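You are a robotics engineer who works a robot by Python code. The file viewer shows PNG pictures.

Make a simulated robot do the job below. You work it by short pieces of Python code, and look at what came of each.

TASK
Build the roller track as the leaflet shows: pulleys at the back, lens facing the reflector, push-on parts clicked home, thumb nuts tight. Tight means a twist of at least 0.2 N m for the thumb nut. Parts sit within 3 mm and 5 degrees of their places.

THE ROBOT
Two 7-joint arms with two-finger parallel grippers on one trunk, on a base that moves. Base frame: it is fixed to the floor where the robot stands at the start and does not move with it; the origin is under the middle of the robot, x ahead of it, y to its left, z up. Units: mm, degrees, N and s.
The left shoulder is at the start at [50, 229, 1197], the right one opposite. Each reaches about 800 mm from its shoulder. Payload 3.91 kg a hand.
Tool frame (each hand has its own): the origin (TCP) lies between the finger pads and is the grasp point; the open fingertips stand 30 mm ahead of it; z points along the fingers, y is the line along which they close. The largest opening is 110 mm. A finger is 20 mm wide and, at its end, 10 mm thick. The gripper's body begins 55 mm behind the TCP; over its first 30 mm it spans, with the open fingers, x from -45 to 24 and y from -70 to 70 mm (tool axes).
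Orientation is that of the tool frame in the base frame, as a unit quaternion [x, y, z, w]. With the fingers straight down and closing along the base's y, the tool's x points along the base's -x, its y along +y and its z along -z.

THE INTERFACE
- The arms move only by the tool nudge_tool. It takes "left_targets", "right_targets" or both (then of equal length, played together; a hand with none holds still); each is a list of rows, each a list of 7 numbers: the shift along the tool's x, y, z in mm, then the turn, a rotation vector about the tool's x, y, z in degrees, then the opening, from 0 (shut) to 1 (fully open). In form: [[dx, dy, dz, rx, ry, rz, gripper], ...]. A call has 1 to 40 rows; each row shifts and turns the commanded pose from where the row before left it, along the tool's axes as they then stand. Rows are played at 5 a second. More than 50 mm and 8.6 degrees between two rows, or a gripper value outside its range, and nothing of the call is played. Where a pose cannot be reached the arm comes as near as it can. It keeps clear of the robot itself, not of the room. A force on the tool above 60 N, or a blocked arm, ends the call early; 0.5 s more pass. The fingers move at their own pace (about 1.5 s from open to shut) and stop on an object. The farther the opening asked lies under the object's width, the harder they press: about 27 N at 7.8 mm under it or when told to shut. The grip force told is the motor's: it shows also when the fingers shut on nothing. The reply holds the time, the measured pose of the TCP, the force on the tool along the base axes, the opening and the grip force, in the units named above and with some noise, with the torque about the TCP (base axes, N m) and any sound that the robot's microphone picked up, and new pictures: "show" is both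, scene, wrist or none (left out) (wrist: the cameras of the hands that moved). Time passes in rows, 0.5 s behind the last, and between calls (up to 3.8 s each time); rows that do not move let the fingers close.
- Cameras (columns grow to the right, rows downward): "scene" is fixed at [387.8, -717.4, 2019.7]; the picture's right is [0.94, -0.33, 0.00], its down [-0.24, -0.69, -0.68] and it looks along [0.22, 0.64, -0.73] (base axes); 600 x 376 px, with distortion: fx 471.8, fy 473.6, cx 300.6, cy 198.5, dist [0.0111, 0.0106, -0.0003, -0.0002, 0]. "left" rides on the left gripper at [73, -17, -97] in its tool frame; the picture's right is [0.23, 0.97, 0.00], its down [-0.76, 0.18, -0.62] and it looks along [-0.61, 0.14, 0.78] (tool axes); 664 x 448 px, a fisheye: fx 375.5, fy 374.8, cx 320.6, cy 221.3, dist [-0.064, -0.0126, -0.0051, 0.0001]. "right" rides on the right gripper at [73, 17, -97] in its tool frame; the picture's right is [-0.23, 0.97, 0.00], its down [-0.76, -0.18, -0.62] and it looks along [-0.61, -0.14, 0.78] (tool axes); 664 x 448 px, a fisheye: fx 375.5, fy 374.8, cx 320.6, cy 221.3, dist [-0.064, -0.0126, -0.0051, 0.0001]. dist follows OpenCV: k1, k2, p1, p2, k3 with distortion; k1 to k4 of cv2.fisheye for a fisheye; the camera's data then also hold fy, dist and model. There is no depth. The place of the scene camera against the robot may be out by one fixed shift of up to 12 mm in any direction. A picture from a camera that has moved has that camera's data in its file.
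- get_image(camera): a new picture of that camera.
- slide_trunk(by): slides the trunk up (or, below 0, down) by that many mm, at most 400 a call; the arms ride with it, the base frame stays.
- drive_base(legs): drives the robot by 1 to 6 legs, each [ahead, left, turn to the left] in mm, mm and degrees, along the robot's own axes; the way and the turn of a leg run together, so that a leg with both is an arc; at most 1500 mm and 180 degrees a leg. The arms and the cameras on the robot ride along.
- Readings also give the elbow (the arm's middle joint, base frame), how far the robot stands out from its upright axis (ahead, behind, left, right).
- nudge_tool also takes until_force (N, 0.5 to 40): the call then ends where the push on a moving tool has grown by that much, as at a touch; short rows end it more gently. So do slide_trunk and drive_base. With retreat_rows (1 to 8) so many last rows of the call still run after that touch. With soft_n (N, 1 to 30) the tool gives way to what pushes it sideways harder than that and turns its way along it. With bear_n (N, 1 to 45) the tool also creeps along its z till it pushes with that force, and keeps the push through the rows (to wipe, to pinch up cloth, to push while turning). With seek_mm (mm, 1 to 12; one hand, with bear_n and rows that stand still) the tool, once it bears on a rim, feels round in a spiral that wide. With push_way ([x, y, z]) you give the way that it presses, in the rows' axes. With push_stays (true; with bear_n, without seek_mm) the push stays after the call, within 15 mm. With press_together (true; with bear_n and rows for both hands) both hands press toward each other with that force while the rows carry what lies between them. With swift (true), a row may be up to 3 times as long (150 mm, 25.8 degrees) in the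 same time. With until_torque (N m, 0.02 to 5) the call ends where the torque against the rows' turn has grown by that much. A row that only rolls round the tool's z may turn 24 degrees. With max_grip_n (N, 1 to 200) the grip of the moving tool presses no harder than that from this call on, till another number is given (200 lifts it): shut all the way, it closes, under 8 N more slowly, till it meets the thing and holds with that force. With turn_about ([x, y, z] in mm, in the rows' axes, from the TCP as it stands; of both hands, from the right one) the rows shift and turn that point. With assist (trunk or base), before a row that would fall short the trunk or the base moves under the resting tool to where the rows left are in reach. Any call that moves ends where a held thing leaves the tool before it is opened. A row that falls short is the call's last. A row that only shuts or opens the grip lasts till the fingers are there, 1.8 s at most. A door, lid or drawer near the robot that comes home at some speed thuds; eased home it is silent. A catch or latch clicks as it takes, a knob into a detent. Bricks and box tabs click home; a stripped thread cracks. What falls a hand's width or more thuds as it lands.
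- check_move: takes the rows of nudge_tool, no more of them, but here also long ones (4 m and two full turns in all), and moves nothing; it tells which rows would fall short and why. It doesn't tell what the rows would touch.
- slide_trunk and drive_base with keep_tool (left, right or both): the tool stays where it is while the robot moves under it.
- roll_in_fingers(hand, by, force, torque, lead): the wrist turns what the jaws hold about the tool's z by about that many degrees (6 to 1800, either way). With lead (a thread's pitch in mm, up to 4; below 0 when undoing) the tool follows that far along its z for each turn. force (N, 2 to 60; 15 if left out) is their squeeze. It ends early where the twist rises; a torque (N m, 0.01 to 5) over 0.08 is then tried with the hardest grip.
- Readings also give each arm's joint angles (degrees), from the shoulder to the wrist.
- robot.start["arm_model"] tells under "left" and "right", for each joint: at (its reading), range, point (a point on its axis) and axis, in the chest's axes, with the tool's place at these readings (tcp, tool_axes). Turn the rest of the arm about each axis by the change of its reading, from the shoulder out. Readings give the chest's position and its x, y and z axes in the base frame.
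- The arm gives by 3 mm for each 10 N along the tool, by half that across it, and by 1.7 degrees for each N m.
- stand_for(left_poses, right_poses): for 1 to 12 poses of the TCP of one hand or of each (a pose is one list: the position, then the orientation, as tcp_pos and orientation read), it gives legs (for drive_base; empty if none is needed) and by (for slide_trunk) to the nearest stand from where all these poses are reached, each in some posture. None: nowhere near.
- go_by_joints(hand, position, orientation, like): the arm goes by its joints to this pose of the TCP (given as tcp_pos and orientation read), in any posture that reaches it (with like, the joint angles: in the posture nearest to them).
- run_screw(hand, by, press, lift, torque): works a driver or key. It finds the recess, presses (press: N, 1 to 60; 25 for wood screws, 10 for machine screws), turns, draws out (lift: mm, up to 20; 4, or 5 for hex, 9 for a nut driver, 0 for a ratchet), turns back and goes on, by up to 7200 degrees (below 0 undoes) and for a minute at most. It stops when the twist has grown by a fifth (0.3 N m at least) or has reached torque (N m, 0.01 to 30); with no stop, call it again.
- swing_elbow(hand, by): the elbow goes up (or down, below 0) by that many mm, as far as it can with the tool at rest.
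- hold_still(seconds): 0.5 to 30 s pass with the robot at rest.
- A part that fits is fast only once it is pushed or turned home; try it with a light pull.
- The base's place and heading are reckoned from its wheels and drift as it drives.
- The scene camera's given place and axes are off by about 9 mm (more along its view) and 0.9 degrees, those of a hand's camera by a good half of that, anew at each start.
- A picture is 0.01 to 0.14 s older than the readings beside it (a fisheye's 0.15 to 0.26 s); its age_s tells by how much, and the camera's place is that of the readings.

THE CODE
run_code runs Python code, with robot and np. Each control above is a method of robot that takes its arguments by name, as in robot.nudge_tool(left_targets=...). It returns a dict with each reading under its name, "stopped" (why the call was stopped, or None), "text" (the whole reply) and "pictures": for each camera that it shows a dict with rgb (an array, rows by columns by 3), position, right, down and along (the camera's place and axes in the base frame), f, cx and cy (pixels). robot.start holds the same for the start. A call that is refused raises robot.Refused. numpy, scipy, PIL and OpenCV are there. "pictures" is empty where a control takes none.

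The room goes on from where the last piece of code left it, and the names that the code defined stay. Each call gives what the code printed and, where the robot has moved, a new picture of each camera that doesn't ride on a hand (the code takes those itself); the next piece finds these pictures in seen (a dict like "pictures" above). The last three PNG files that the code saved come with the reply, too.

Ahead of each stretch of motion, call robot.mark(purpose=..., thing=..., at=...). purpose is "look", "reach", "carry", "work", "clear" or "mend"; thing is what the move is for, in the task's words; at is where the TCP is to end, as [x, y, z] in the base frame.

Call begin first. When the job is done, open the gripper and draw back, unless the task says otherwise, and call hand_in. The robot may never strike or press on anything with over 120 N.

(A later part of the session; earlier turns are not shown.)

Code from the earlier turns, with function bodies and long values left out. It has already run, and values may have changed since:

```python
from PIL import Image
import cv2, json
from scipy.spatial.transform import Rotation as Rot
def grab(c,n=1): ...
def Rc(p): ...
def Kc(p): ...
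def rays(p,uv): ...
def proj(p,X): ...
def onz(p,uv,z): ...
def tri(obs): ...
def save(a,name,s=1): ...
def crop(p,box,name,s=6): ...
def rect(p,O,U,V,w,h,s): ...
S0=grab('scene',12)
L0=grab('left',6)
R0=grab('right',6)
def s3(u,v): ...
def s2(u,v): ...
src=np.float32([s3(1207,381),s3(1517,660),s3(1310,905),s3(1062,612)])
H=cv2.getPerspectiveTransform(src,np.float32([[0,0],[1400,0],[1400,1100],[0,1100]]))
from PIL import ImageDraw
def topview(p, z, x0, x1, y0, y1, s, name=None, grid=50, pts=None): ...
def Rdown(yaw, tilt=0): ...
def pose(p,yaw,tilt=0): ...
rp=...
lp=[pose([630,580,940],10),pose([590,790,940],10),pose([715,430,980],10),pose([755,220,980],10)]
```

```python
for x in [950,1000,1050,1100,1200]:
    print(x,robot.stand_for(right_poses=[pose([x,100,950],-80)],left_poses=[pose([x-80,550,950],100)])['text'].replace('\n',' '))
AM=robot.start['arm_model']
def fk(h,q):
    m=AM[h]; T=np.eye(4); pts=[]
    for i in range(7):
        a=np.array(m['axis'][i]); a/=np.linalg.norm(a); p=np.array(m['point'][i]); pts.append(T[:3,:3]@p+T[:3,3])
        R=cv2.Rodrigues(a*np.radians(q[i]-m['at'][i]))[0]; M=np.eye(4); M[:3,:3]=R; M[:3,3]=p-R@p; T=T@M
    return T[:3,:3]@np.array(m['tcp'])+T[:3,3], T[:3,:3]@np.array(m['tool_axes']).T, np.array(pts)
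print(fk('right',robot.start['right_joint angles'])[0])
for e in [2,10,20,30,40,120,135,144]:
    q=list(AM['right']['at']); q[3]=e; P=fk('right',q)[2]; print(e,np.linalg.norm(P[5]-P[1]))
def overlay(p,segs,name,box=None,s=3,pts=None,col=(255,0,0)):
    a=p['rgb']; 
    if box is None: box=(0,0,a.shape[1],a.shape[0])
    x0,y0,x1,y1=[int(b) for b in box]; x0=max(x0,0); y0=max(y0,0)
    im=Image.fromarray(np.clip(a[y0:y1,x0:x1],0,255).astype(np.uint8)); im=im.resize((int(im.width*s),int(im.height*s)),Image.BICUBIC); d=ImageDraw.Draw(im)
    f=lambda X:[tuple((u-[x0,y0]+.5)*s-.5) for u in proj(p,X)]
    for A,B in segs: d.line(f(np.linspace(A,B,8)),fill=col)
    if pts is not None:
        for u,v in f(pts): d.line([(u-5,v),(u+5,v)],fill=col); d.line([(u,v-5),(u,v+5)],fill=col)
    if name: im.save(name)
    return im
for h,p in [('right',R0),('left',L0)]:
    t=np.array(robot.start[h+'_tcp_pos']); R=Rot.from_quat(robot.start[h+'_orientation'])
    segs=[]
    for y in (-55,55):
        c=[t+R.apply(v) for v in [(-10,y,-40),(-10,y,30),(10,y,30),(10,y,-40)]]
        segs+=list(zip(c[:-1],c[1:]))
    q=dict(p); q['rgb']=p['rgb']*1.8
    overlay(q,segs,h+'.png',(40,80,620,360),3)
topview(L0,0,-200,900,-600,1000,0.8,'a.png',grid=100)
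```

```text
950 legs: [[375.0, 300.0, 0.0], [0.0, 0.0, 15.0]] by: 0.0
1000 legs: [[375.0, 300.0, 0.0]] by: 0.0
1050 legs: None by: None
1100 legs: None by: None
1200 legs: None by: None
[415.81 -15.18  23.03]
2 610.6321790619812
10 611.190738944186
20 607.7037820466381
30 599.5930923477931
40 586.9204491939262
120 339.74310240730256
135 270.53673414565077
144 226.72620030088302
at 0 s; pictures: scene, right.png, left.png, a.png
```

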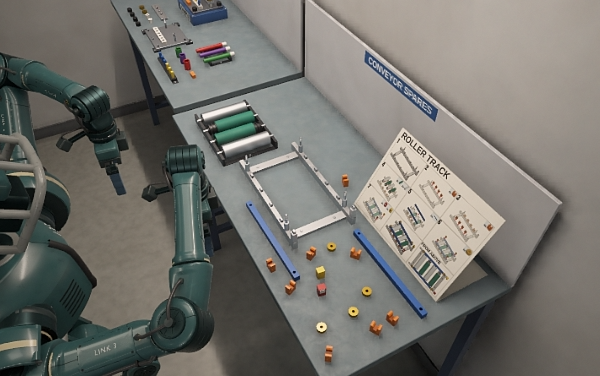

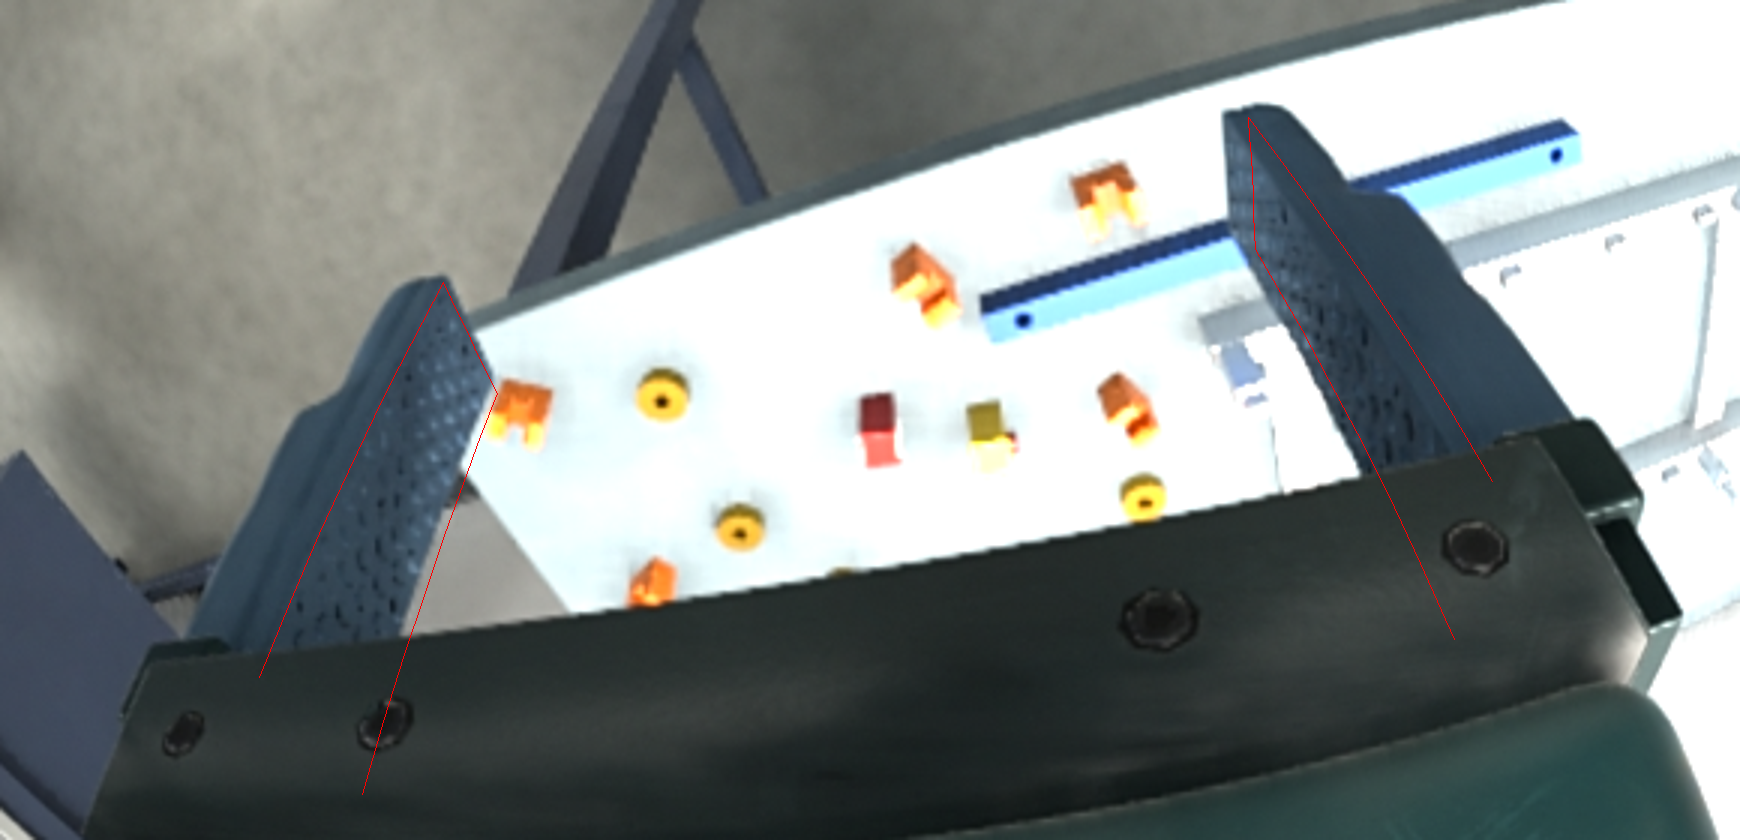

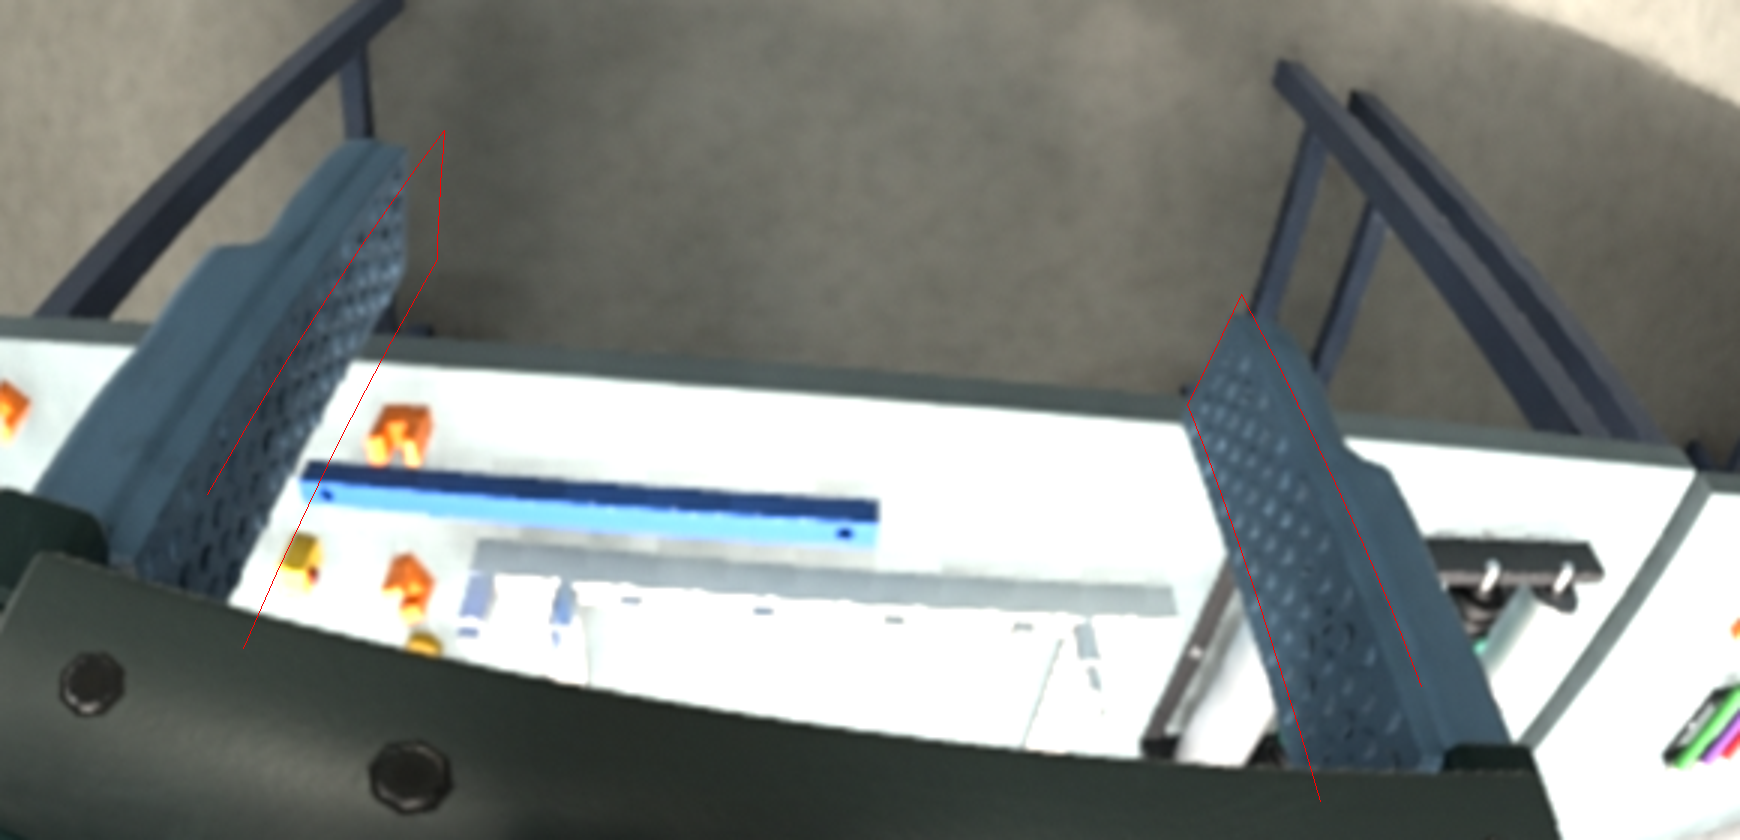

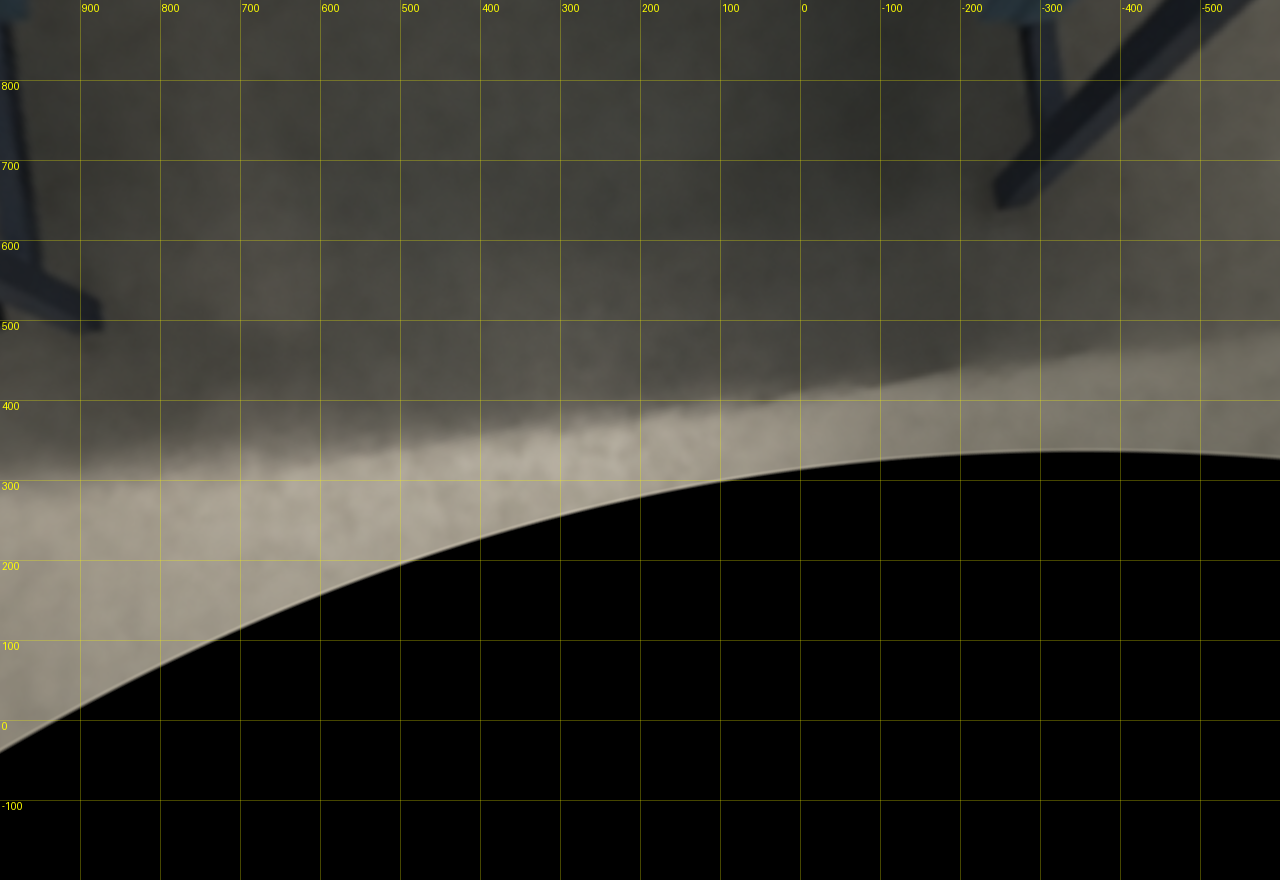

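```python
robot.mark(purpose="reach",thing="the bench with the roller track's parts",at=[710,381,1220])
r=robot.drive_base(legs=[[328,297,10]])
print(r['text'])
L1=grab('left',8); R1=grab('right',8)
save(L1['rgb'],'left.png',2); save(R1['rgb'],'right.png',2)
```

```text
time: 3.4
left_tcp_pos: [519.6, 592.0, 1221.2]
left_orientation: [-0.08, 0.997, -0.001, 0.0]
left_wrist_force: [-0.2, 1.0, -0.3]
left_torque: [0.02, -0.01, 0.0]
left_grip_width: 110.2
left_grip_force: 0.0
left_joint angles: [-4.5, 124.9, 43.7, 128.5, -40.2, 92.4, -124.9]
left_elbow: [299.7, 800.4, 1381.7]
right_tcp_pos: [712.9, 367.3, 1219.6]
right_orientation: [-0.081, 0.997, 0.001, 0.0]
right_wrist_force: [-0.5, 0.2, 0.2]
right_torque: [-0.03, 0.0, -0.02]
right_grip_width: 110.0
right_grip_force: 0.0
right_joint angles: [107.1, 13.3, -72.4, 85.8, -73.8, 111.9, -101.8]
right_elbow: [683.4, 92.7, 1293.8]
trunk travel left (down, up): [-417.0, 86.0]
robot x, y, heading: [300.6, 317.8, 9.3]
stands out: [461.0, 295.0, 546.0, 347.0]
chest position: [300.4, 316.2, 1197.3]
chest axes: [[0.987, 0.161, -0.0002], [-0.161, 0.987, -0.0002], [0.0002, 0.0002, 1.0]]
at 3 s; pictures: scene, left.png, right.png
```

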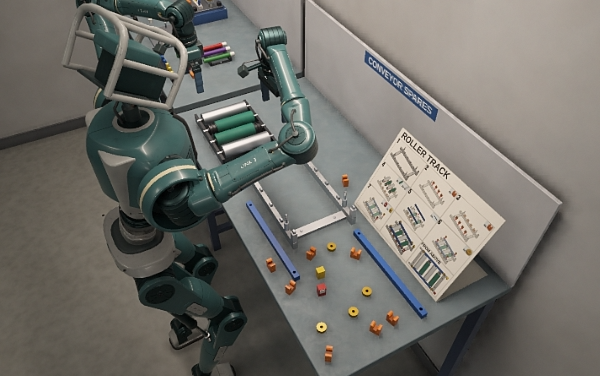

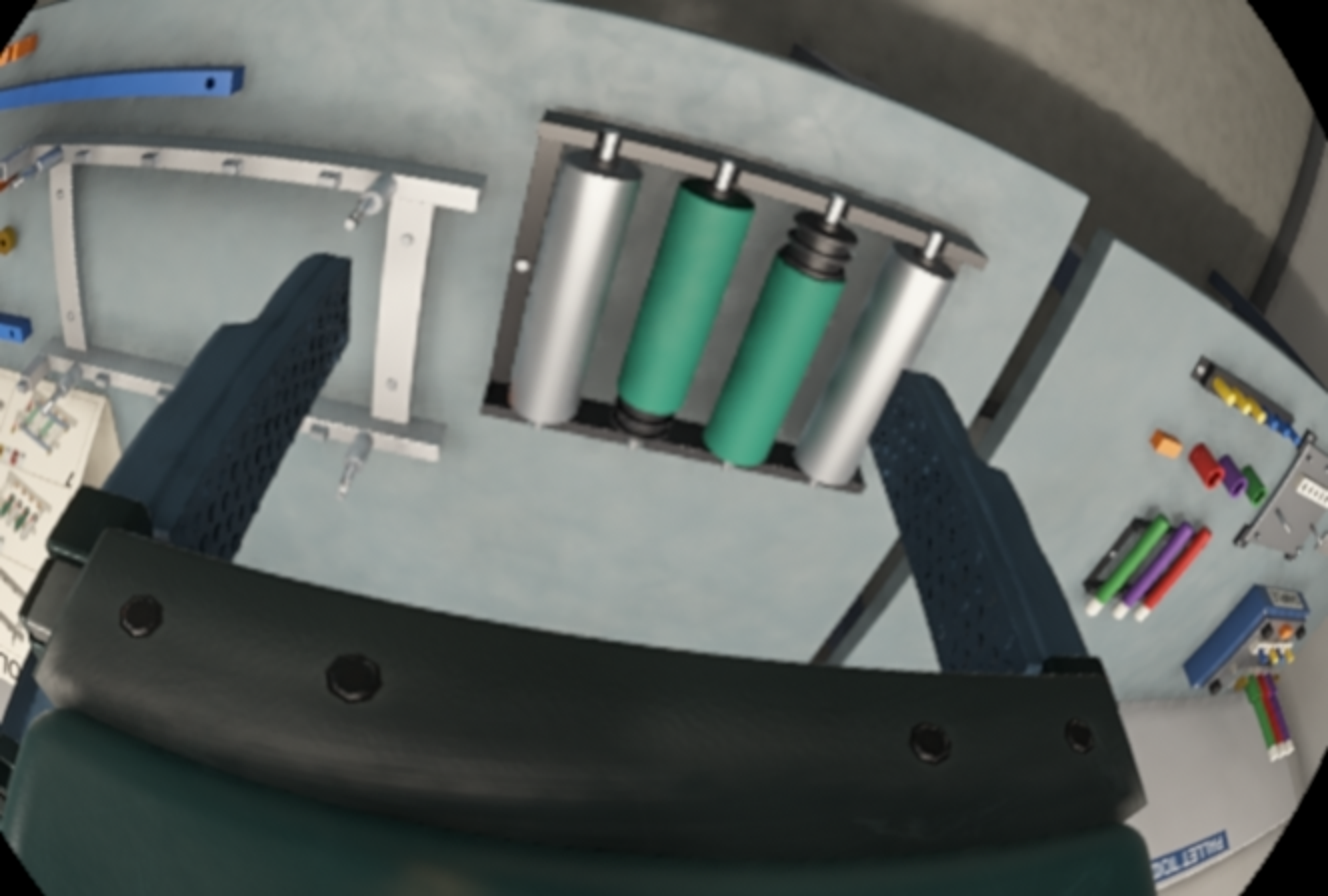

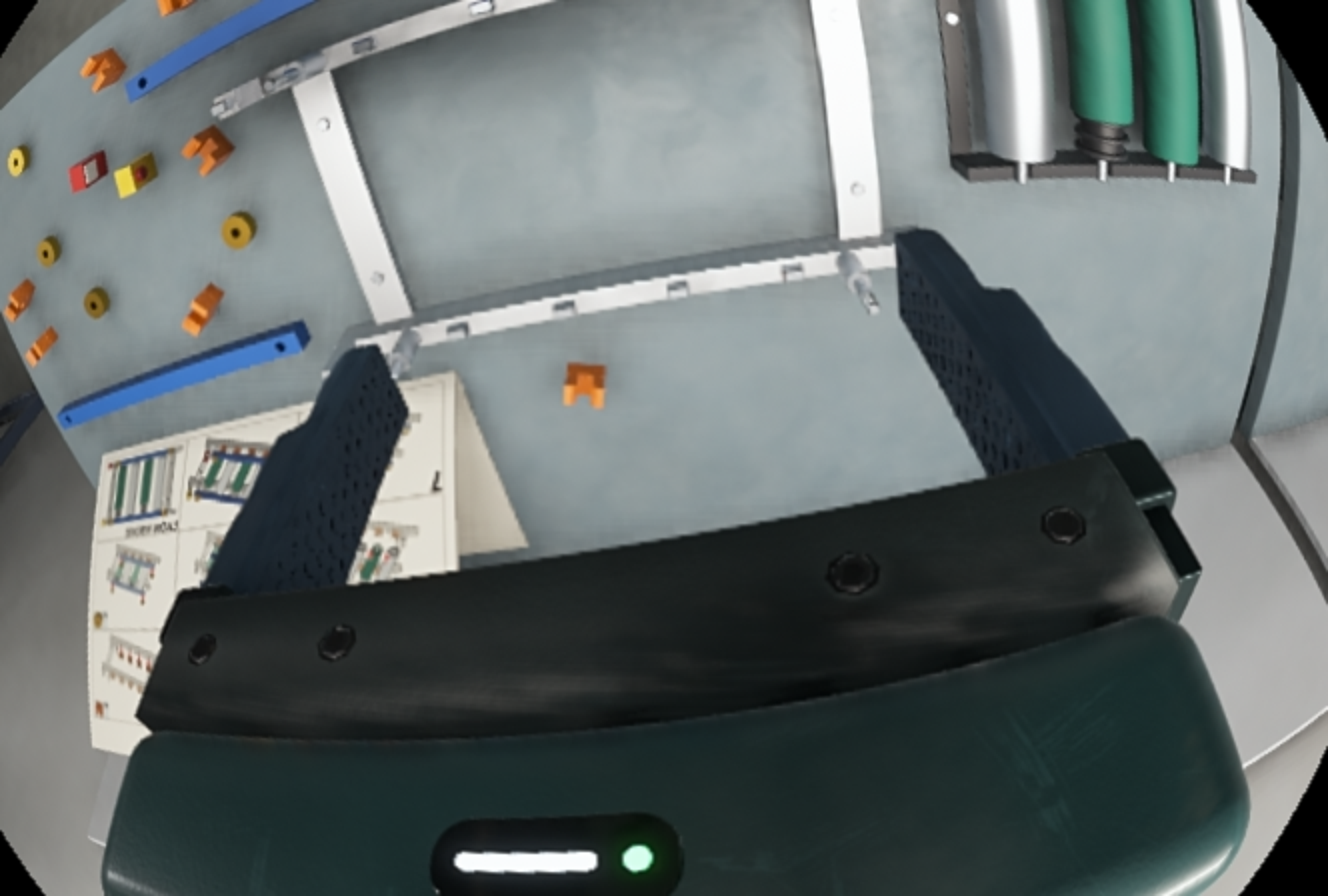

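```python
for i in range(5):
    rr=robot.get_image(camera='right'); p=rr['pictures']['right']; print(p['position'],np.array(p['along'])*100,np.array(p['right'])*100,p['age_s'])
print(rr.keys())
for n,a,b in [('screwBL',(857,188),(392,384)),('studBL',(875,308),(343,490)),('rack',(952,19),(522,265)),('nut',(237,232),(5,241))]:
    print(n,*tri([(R1,s2(*a)),(L1,s2(*b))]))
topview(R1,870,500,1000,-300,700,1.7,'a.png')
crop(R1,(160,90,470,220),'b.png',5)
```

```text
[ 639.9  372.3 1316.7] [ 62.21  -4.13 -78.19] [ 6.65 99.78  0.02] 0.166
[ 639.9  372.3 1316.7] [ 62.21  -4.13 -78.19] [ 6.65 99.78  0.02] 0.166
[ 639.9  372.3 1316.7] [ 62.21  -4.13 -78.19] [ 6.65 99.78  0.02] 0.166
[ 639.9  372.3 1316.7] [ 62.21  -4.13 -78.19] [ 6.65 99.78  0.02] 0.166
[ 639.9  372.3 1316.7] [ 62.21  -4.13 -78.19] [ 6.65 99.78  0.02] 0.166
dict_keys(['stopped', 'text', 'taken', 'pictures'])
screwBL [799.65 503.3  865.2 ] [2.6, 2.6]
studBL [845.45 495.16 944.51] [0.8, 0.8]
rack [676.79 569.4  854.57] [1.7, 1.7]
nut [785.01  70.32 865.35] [0.3, 0.3]
at 3 s; pictures: a.png, b.png
```

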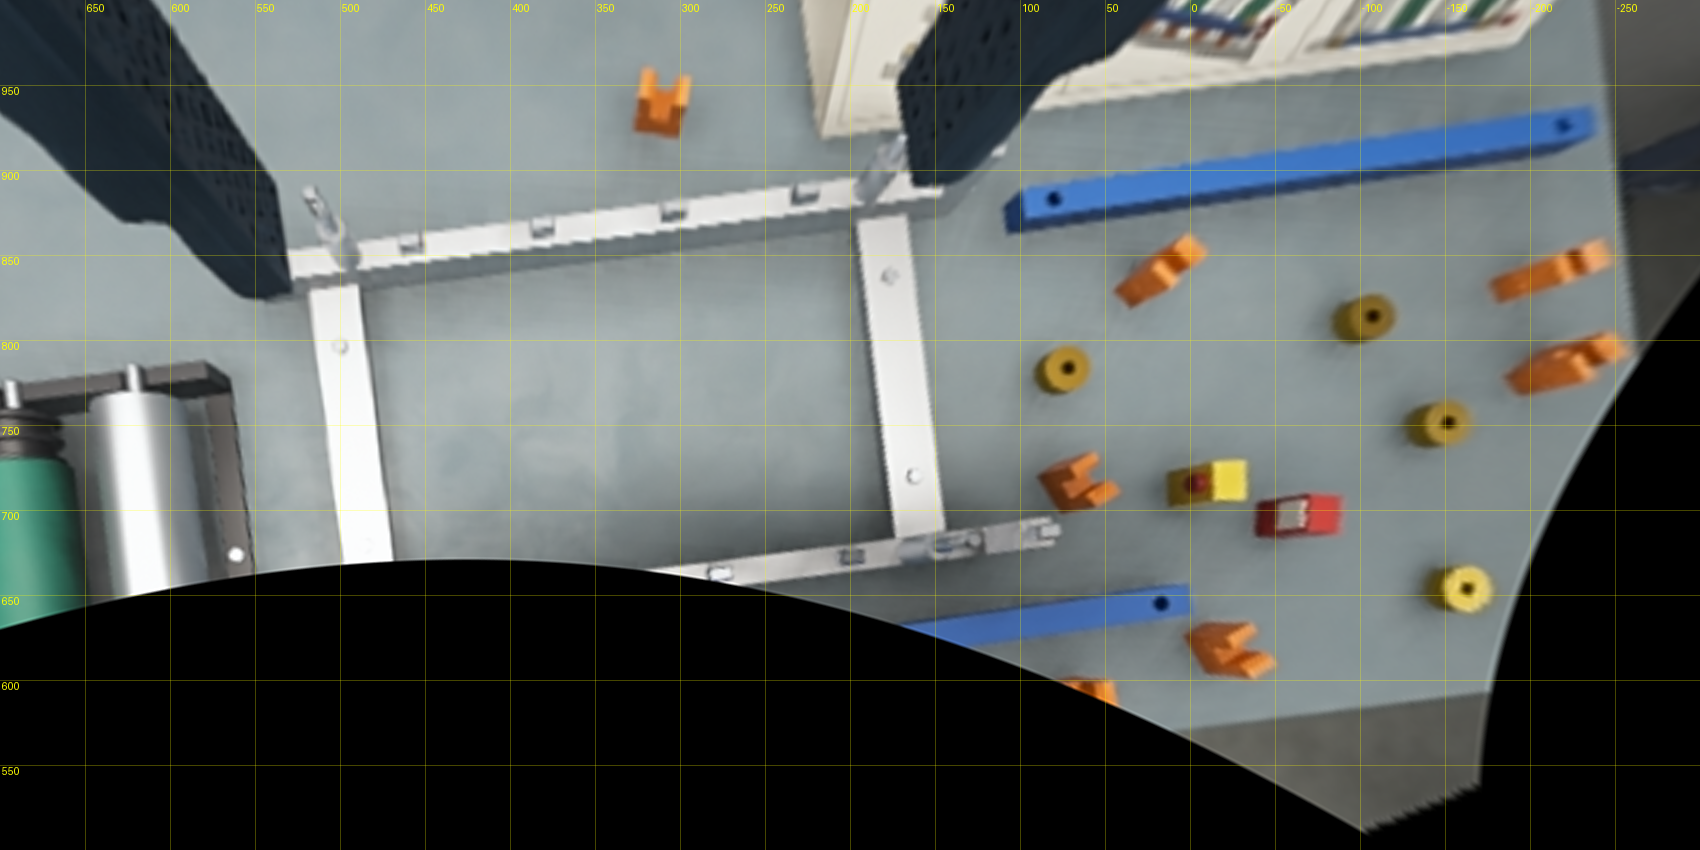

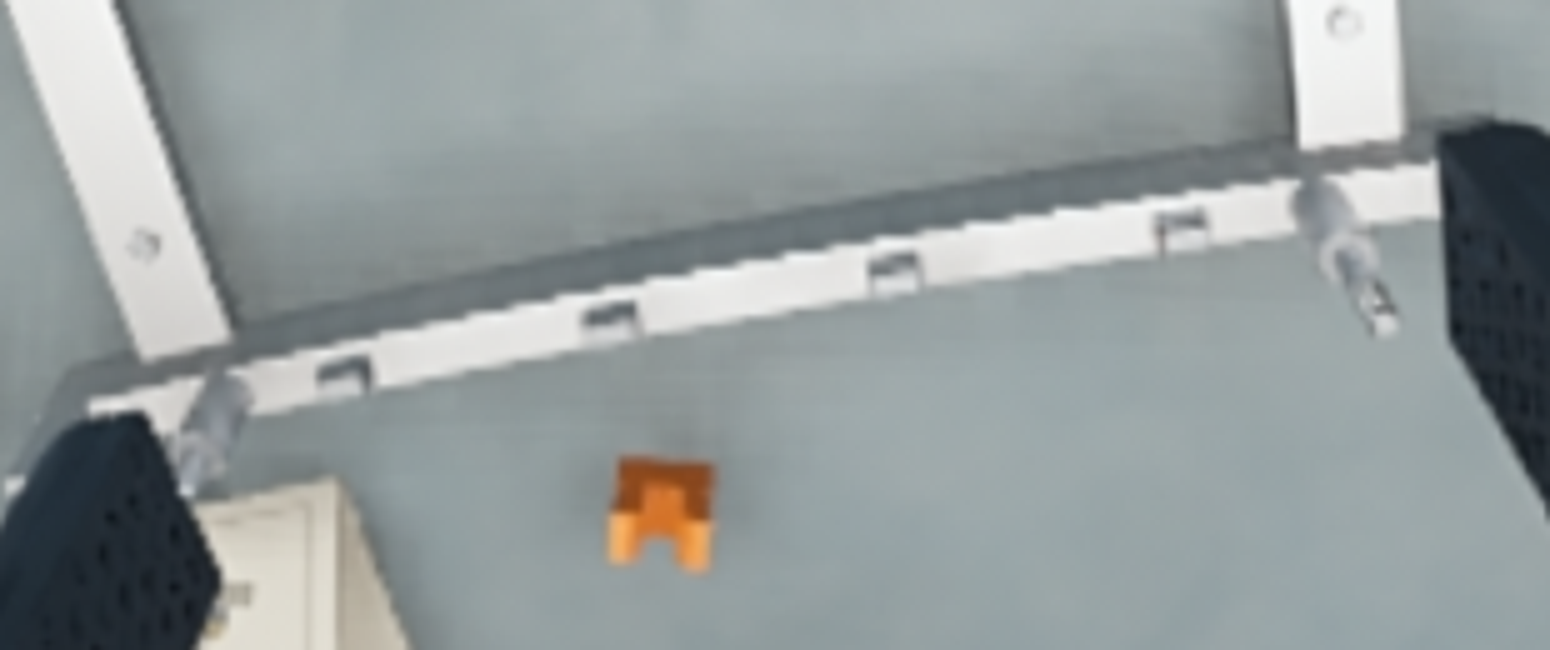

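```python
last=r
CMD={h:[np.array(r[h+'_tcp_pos'],float),Rdown(9.3),1.0] for h in ('left','right')}
def yaw_of(R): x=-R.apply([1,0,0]); return np.degrees(np.arctan2(x[1],x[0]))
def rows_from(p0,R0,poses):
    rows=[]
    for p,R,g in poses:
        rows.append([float(x) for x in list(R0.inv().apply(p-p0))+list((R0.inv()*R).as_rotvec(degrees=True))+[g]]); p0,R0=p,R
    return rows
def chk(h,wps):
    p0,R0,g=CMD[h]
    return robot.check_move(**{h+'_targets':rows_from(p0,R0,[(np.array(p,float),Rdown(y),g) for p,y in wps])})['text']
print(chk('right',[([935,307,1000],-81),([940,307,885],-81)]))
print(chk('right',[([845,495,1050],-81),([845,495,960],-81)]))
print(chk('right',[([590,62,1000],-81),([590,62,885],-81)]))
print(chk('right',[([835,-200,1000],-60),([835,-200,885],-60)]))
print(chk('left',[([700,400,1050],9),([780,215,930],9)]))
```

```text
every row is in reach
every row is in reach
right hand would fall short: row 1, 2 (row 1: joint 4 at its end (1 is at the shoulder); short by 61.0 mm and 13.0 degrees; another posture of the arm reaches the last pose; with assist the robot looks for a place from which the rows are in reach)
every row is in reach
left hand would fall short: row 1, 2 (row 1: joint 1, 2 at its end (1 is at the shoulder); short by 99.0 mm and 0.0 degrees; another posture of the arm reaches the last pose; with assist the robot looks for a place from which the rows are in reach)
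at 3 s; pictures: scene
```

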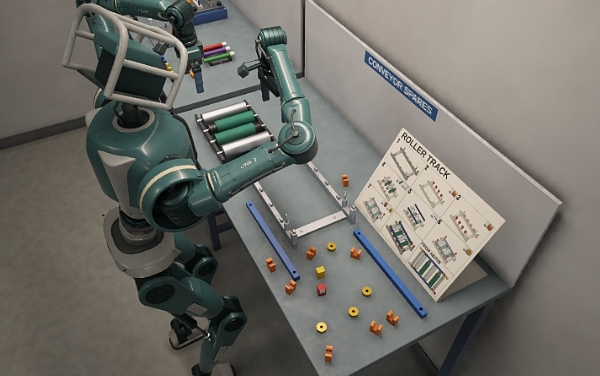

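```python
from scipy.interpolate import PchipInterpolator
LOG=[]; VIEWS=[]
def brief(r,h):
    R=Rot.from_quat(r[h+'_orientation']); z=R.apply([0,0,1])
    print(f"t={r['time']} {h} pos={r[h+'_tcp_pos']} err={np.array(r[h+'_tcp_pos'])-CMD[h][0]} yaw={yaw_of(R):.2f} lean={np.degrees(z[:2])} F={r[h+'_wrist_force']} T={r[h+'_torque']} w={r[h+'_grip_width']} gf={r[h+'_grip_force']} stopped={r['stopped']}\n   q={r[h+'_joint angles']} chest={r['chest position']}")
    known=('time','left_','right_','trunk travel','robot x','stands out','chest ')
    ex=[l for l in r['text'].split('\n') if not l.startswith(known)]
    if ex: print('   >>',' | '.join(ex))
def path(h,wps,v=40,w=8,blend=0.35):
    # wps: (pos, yaw (unwrapped), opening mm); rounded corners, eased ends
    p0,R0,g0=CMD[h]; K=np.array([list(p0)+[YAW[h],g0*110]]+[list(p)+[y,g] for p,y,g in wps],float)
    d=np.maximum(np.maximum(np.linalg.norm(np.diff(K[:,:3],axis=0),axis=1)/v,abs(np.diff(K[:,3]))/w),1e-3)
    P=[K[0]]
    for i in range(1,len(K)-1):
        b=blend*min(d[i-1],d[i]); A=K[i]+(K[i-1]-K[i])*b/d[i-1]; B=K[i]+(K[i+1]-K[i])*b/d[i]
        for t in np.linspace(0,1,9): P.append((1-t)**2*A+2*t*(1-t)*K[i]+t*t*B)
    P=np.array(P+[K[-1]])
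    s=np.r_[0,np.cumsum(np.maximum(np.maximum(np.linalg.norm(np.diff(P[:,:3],axis=0),axis=1)/v,abs(np.diff(P[:,3]))/w),1e-6))]
    for n in range(1,80):
        prof=np.minimum(1,np.minimum(np.arange(1,n+1)*0.4,np.arange(n,0,-1)*0.35))
        if prof.sum()>=s[-1]: break
    t=np.cumsum(prof)/prof.sum()*s[-1]
    return np.array([np.interp(t,s,P[:,k]) for k in range(5)]).T
def torows(h,Q): return rows_from(CMD[h][0],CMD[h][1],[(q[:3],Rdown(q[3]),float(np.clip(q[4]/110,0,1))) for q in Q])
def move(h,wps,v=40,w=8,blend=0.35,check=True,quiet=False,**kw):
    global last
    Q=path(h,wps,v,w,blend); rows=torows(h,Q)
    if check:
        t=robot.check_move(**{h+'_targets':rows})['text']
        if 'every row is in reach' not in t: raise RuntimeError(t)
    r=robot.nudge_tool(**{h+'_targets':rows},show='wrist',**kw); last=r; LOG.append(r)
    CMD[h]=[Q[-1,:3].copy(),Rdown(Q[-1,3]),Q[-1,4]/110]; YAW[h]=Q[-1,3]
    if not quiet: brief(r,h)
    return r
def look(h,n=4,tag=''):
    p=grab(h,n); p['hand']=h; p['cmd']=CMD[h][0].copy(); p['yaw']=YAW[h]; p['tcp']=np.array(last[h+'_tcp_pos']); p['quat']=np.array(last[h+'_orientation']); p['w']=last[h+'_grip_width']; p['tag']=tag; p['q']=last[h+'_joint angles']; p['chest']=last['chest position']
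    VIEWS.append(p); return p
robot.mark(purpose="reach",thing="the first saddle, behind the frame",at=[940,307,885])
r=last=robot.drive_base(legs=[[20,25,0]]); print(r['robot x, y, heading'])
hd=r['robot x, y, heading'][2]
CMD={h:[np.array(r[h+'_tcp_pos'],float),Rdown(hd),1.0] for h in ('left','right')}; YAW={'left':hd,'right':hd}
brief(r,'right'); brief(r,'left')
look('right'); look('left')
r=move('right',[([790,325,1090],-36,110)]); p=look('right'); print(p['position'],r['pictures']['right']['position'],np.abs(p['rgb']-r['pictures']['right']['rgb']).mean())
save(p['rgb'],'a.png',2)
r=move('right',[([900,300,1010],-81,110)]); p=look('right'); print(p['position'],r['pictures']['right']['position'])
save(p['rgb'],'b.png',2)
```

```text
[314.7, 344.8, 9.1]
t=4.8 right pos=[729.3, 394.4, 1218.5] err=[0. 0. 0.] yaw=9.29 lean=[-0.01  0.11] F=[0.1, -0.3, -0.3] T=[0.04, 0.0, 0.03] w=110.0 gf=0.1 stopped=None
   q=[107.1, 13.3, -72.4, 85.8, -73.8, 111.9, -101.8] chest=[314.4, 343.3, 1198.1]
t=4.8 left pos=[533.1, 619.7, 1221.5] err=[0. 0. 0.] yaw=9.29 lean=[0. 0.] F=[-0.9, 0.9, -0.3] T=[0.01, 0.02, -0.01] w=110.2 gf=0.1 stopped=None
   q=[-4.5, 124.9, 43.7, 128.5, -40.2, 92.4, -124.9] chest=[314.4, 343.3, 1198.1]
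t=6.9 right pos=[789.3, 325.9, 1091.8] err=[-0.7  0.9  1.8] yaw=-36.00 lean=[ 0.07 -0.14] F=[0.3, -0.5, 0.6] T=[0.01, 0.04, 0.01] w=110.0 gf=0.1 stopped=None
   q=[105.1, 28.0, -94.8, 94.0, -76.7, 91.5, -69.1] chest=[314.5, 343.6, 1198.2]
   >> right joints allow a turn about the tool's z of: [260.0, -100.0]
[ 741.1  382.9 1186.9] [ 741.1  382.9 1186.9] 14.683378043423694
t=8.9 right pos=[899.8, 300.4, 1012.1] err=[-0.2  0.4  2.1] yaw=-80.76 lean=[-0.16 -0.01] F=[0.0, 0.3, -0.2] T=[0.01, -0.02, 0.02] w=110.0 gf=0.0 stopped=None
   q=[96.2, 22.7, -100.2, 67.9, -81.6, 85.1, -45.7] chest=[314.8, 343.7, 1198.2]
   >> right joints allow a turn about the tool's z of: [220.0, -120.0]
[ 904.5  376.6 1109.1] [ 904.5  376.6 1109.1]
at 9 s; pictures: scene, a.png, b.png
```

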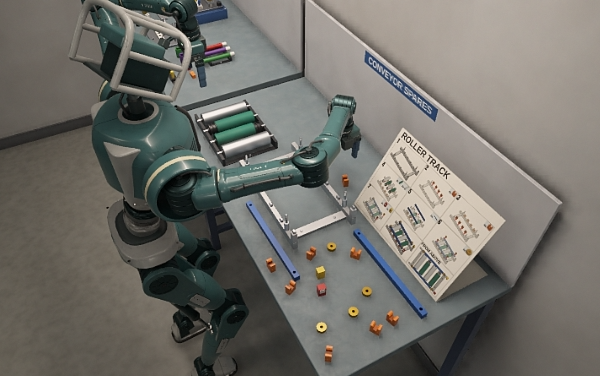

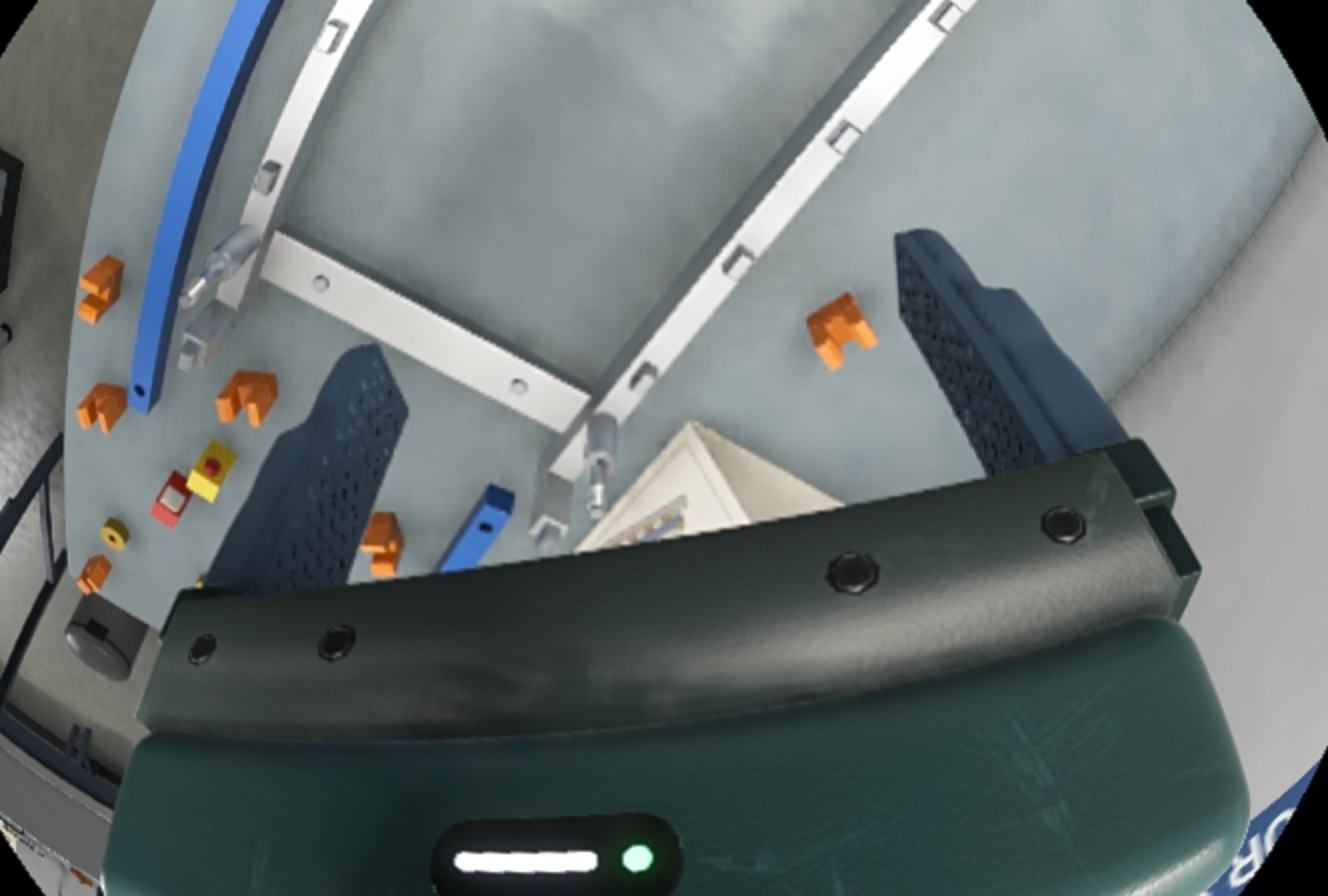

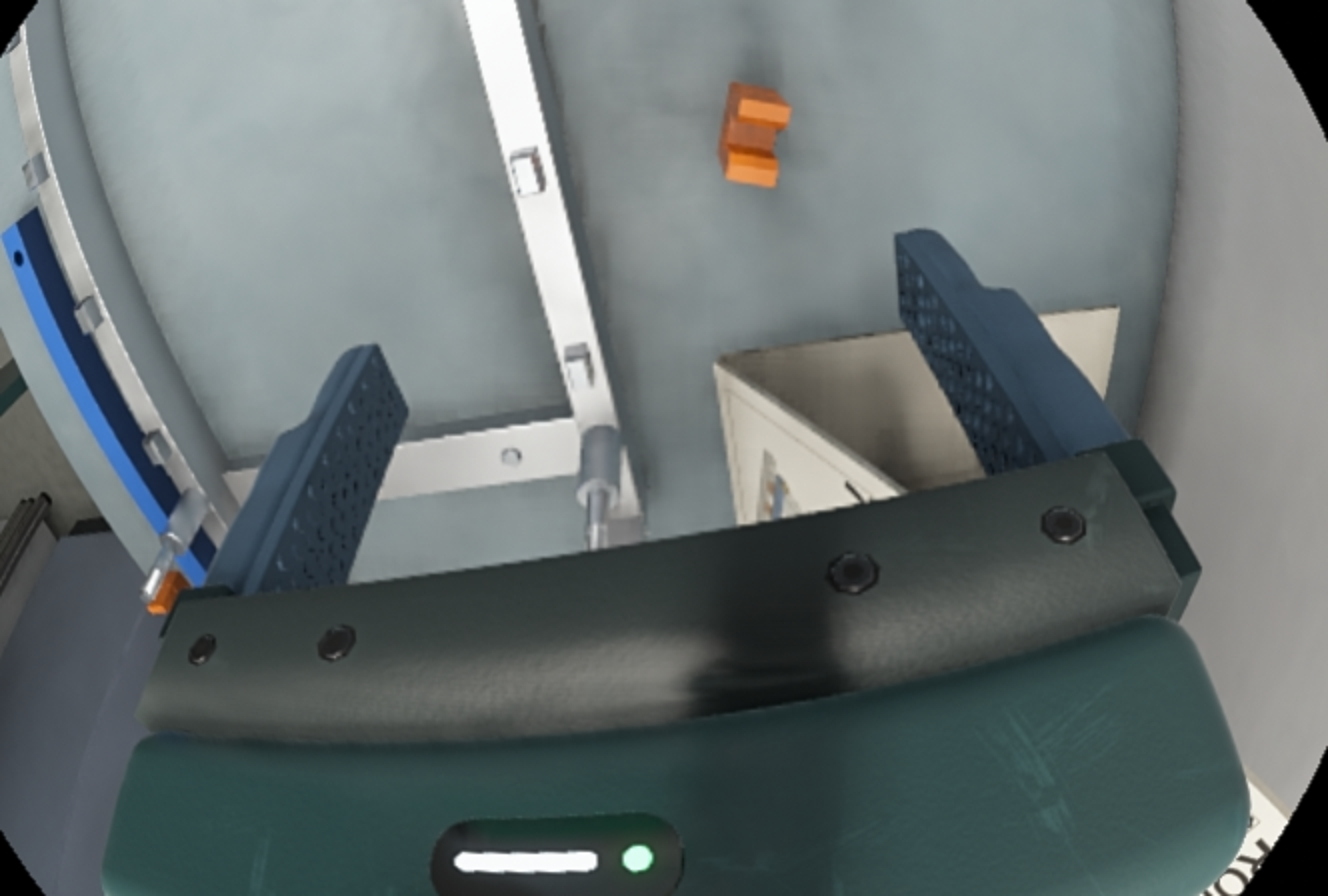

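```python
def orth(M):
    U,_,Vt=np.linalg.svd(M); return U@Vt
MOUNT={'right':(np.array([73,17,-97.]),None),'left':(np.array([73,-17,-97.]),None)}
for h in MOUNT:
    t=MOUNT[h][0]; s=1 if h=='right' else -1
    al=np.array([-0.607,-0.1418*s,0.7818]); al/=np.linalg.norm(al); ri=np.array([-0.2273*s,0.9738,0]); ri-=al*(ri@al); ri/=np.linalg.norm(ri)
    MOUNT[h]=(t,np.array([ri,np.cross(al,ri),al]).T)
def tool_from_cam(p):
    t,M=MOUNT[p['hand']]; R=orth(Rc(p))@M.T; return p['position']-R@t,Rot.from_matrix(R)
def fkw(h,q,ch=(314.5,343.5,1198.2),hd=9.27):
    a,R,_=fk(h,q); Rz=Rot.from_euler('z',hd,degrees=True); return np.array(ch)+Rz.apply(a),Rz*Rot.from_matrix(R)
for p in VIEWS:
    a,R=tool_from_cam(p); b,R2=fkw(p['hand'],p['q']); Rn=Rdown(p['yaw']).inv()
    print(p['hand'],'cam',a-p['cmd'],(R*Rn).as_rotvec(degrees=True),'read',p['tcp']-p['cmd'],(Rot.from_quat(p['quat'])*Rn).as_rotvec(degrees=True),'fk',b-p['cmd'],(R2*Rn).as_rotvec(degrees=True))
save(VIEWS[0]['rgb'],'a.png',2.5)
crop(VIEWS[2],(230,0,500,290),'b.png',5)
crop(VIEWS[3],(220,20,420,280),'c.png',6)
```

```text
right cam [-1.37  0.7   1.12] [ 0.09 -0.02  0.22] read [0. 0. 0.] [0.11 0.01 0.19] fk [-1.97  1.1   2.73] [ 0.03 -0.05  0.23]
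left cam [ 0.72 -1.5   0.31] [0.1  0.11 0.16] read [0. 0. 0.] [0.   0.   0.19] fk [ 0.55 -0.16  1.73] [-0.06 -0.    0.12]
right cam [0.47 0.85 0.28] [-0.23 -0.18  0.  ] read [-0.7  0.9  1.8] [-0.14 -0.07 -0.  ] fk [-1.17  2.34  2.49] [-0.11 -0.12 -0.02]
right cam [-0.95  1.7   2.21] [-0.07  0.21  0.21] read [-0.2  0.4  2.1] [-0.01  0.16  0.24] fk [-1.72  1.42  3.01] [-0.02  0.18  0.29]
at 9 s; pictures: a.png, b.png, c.png
```

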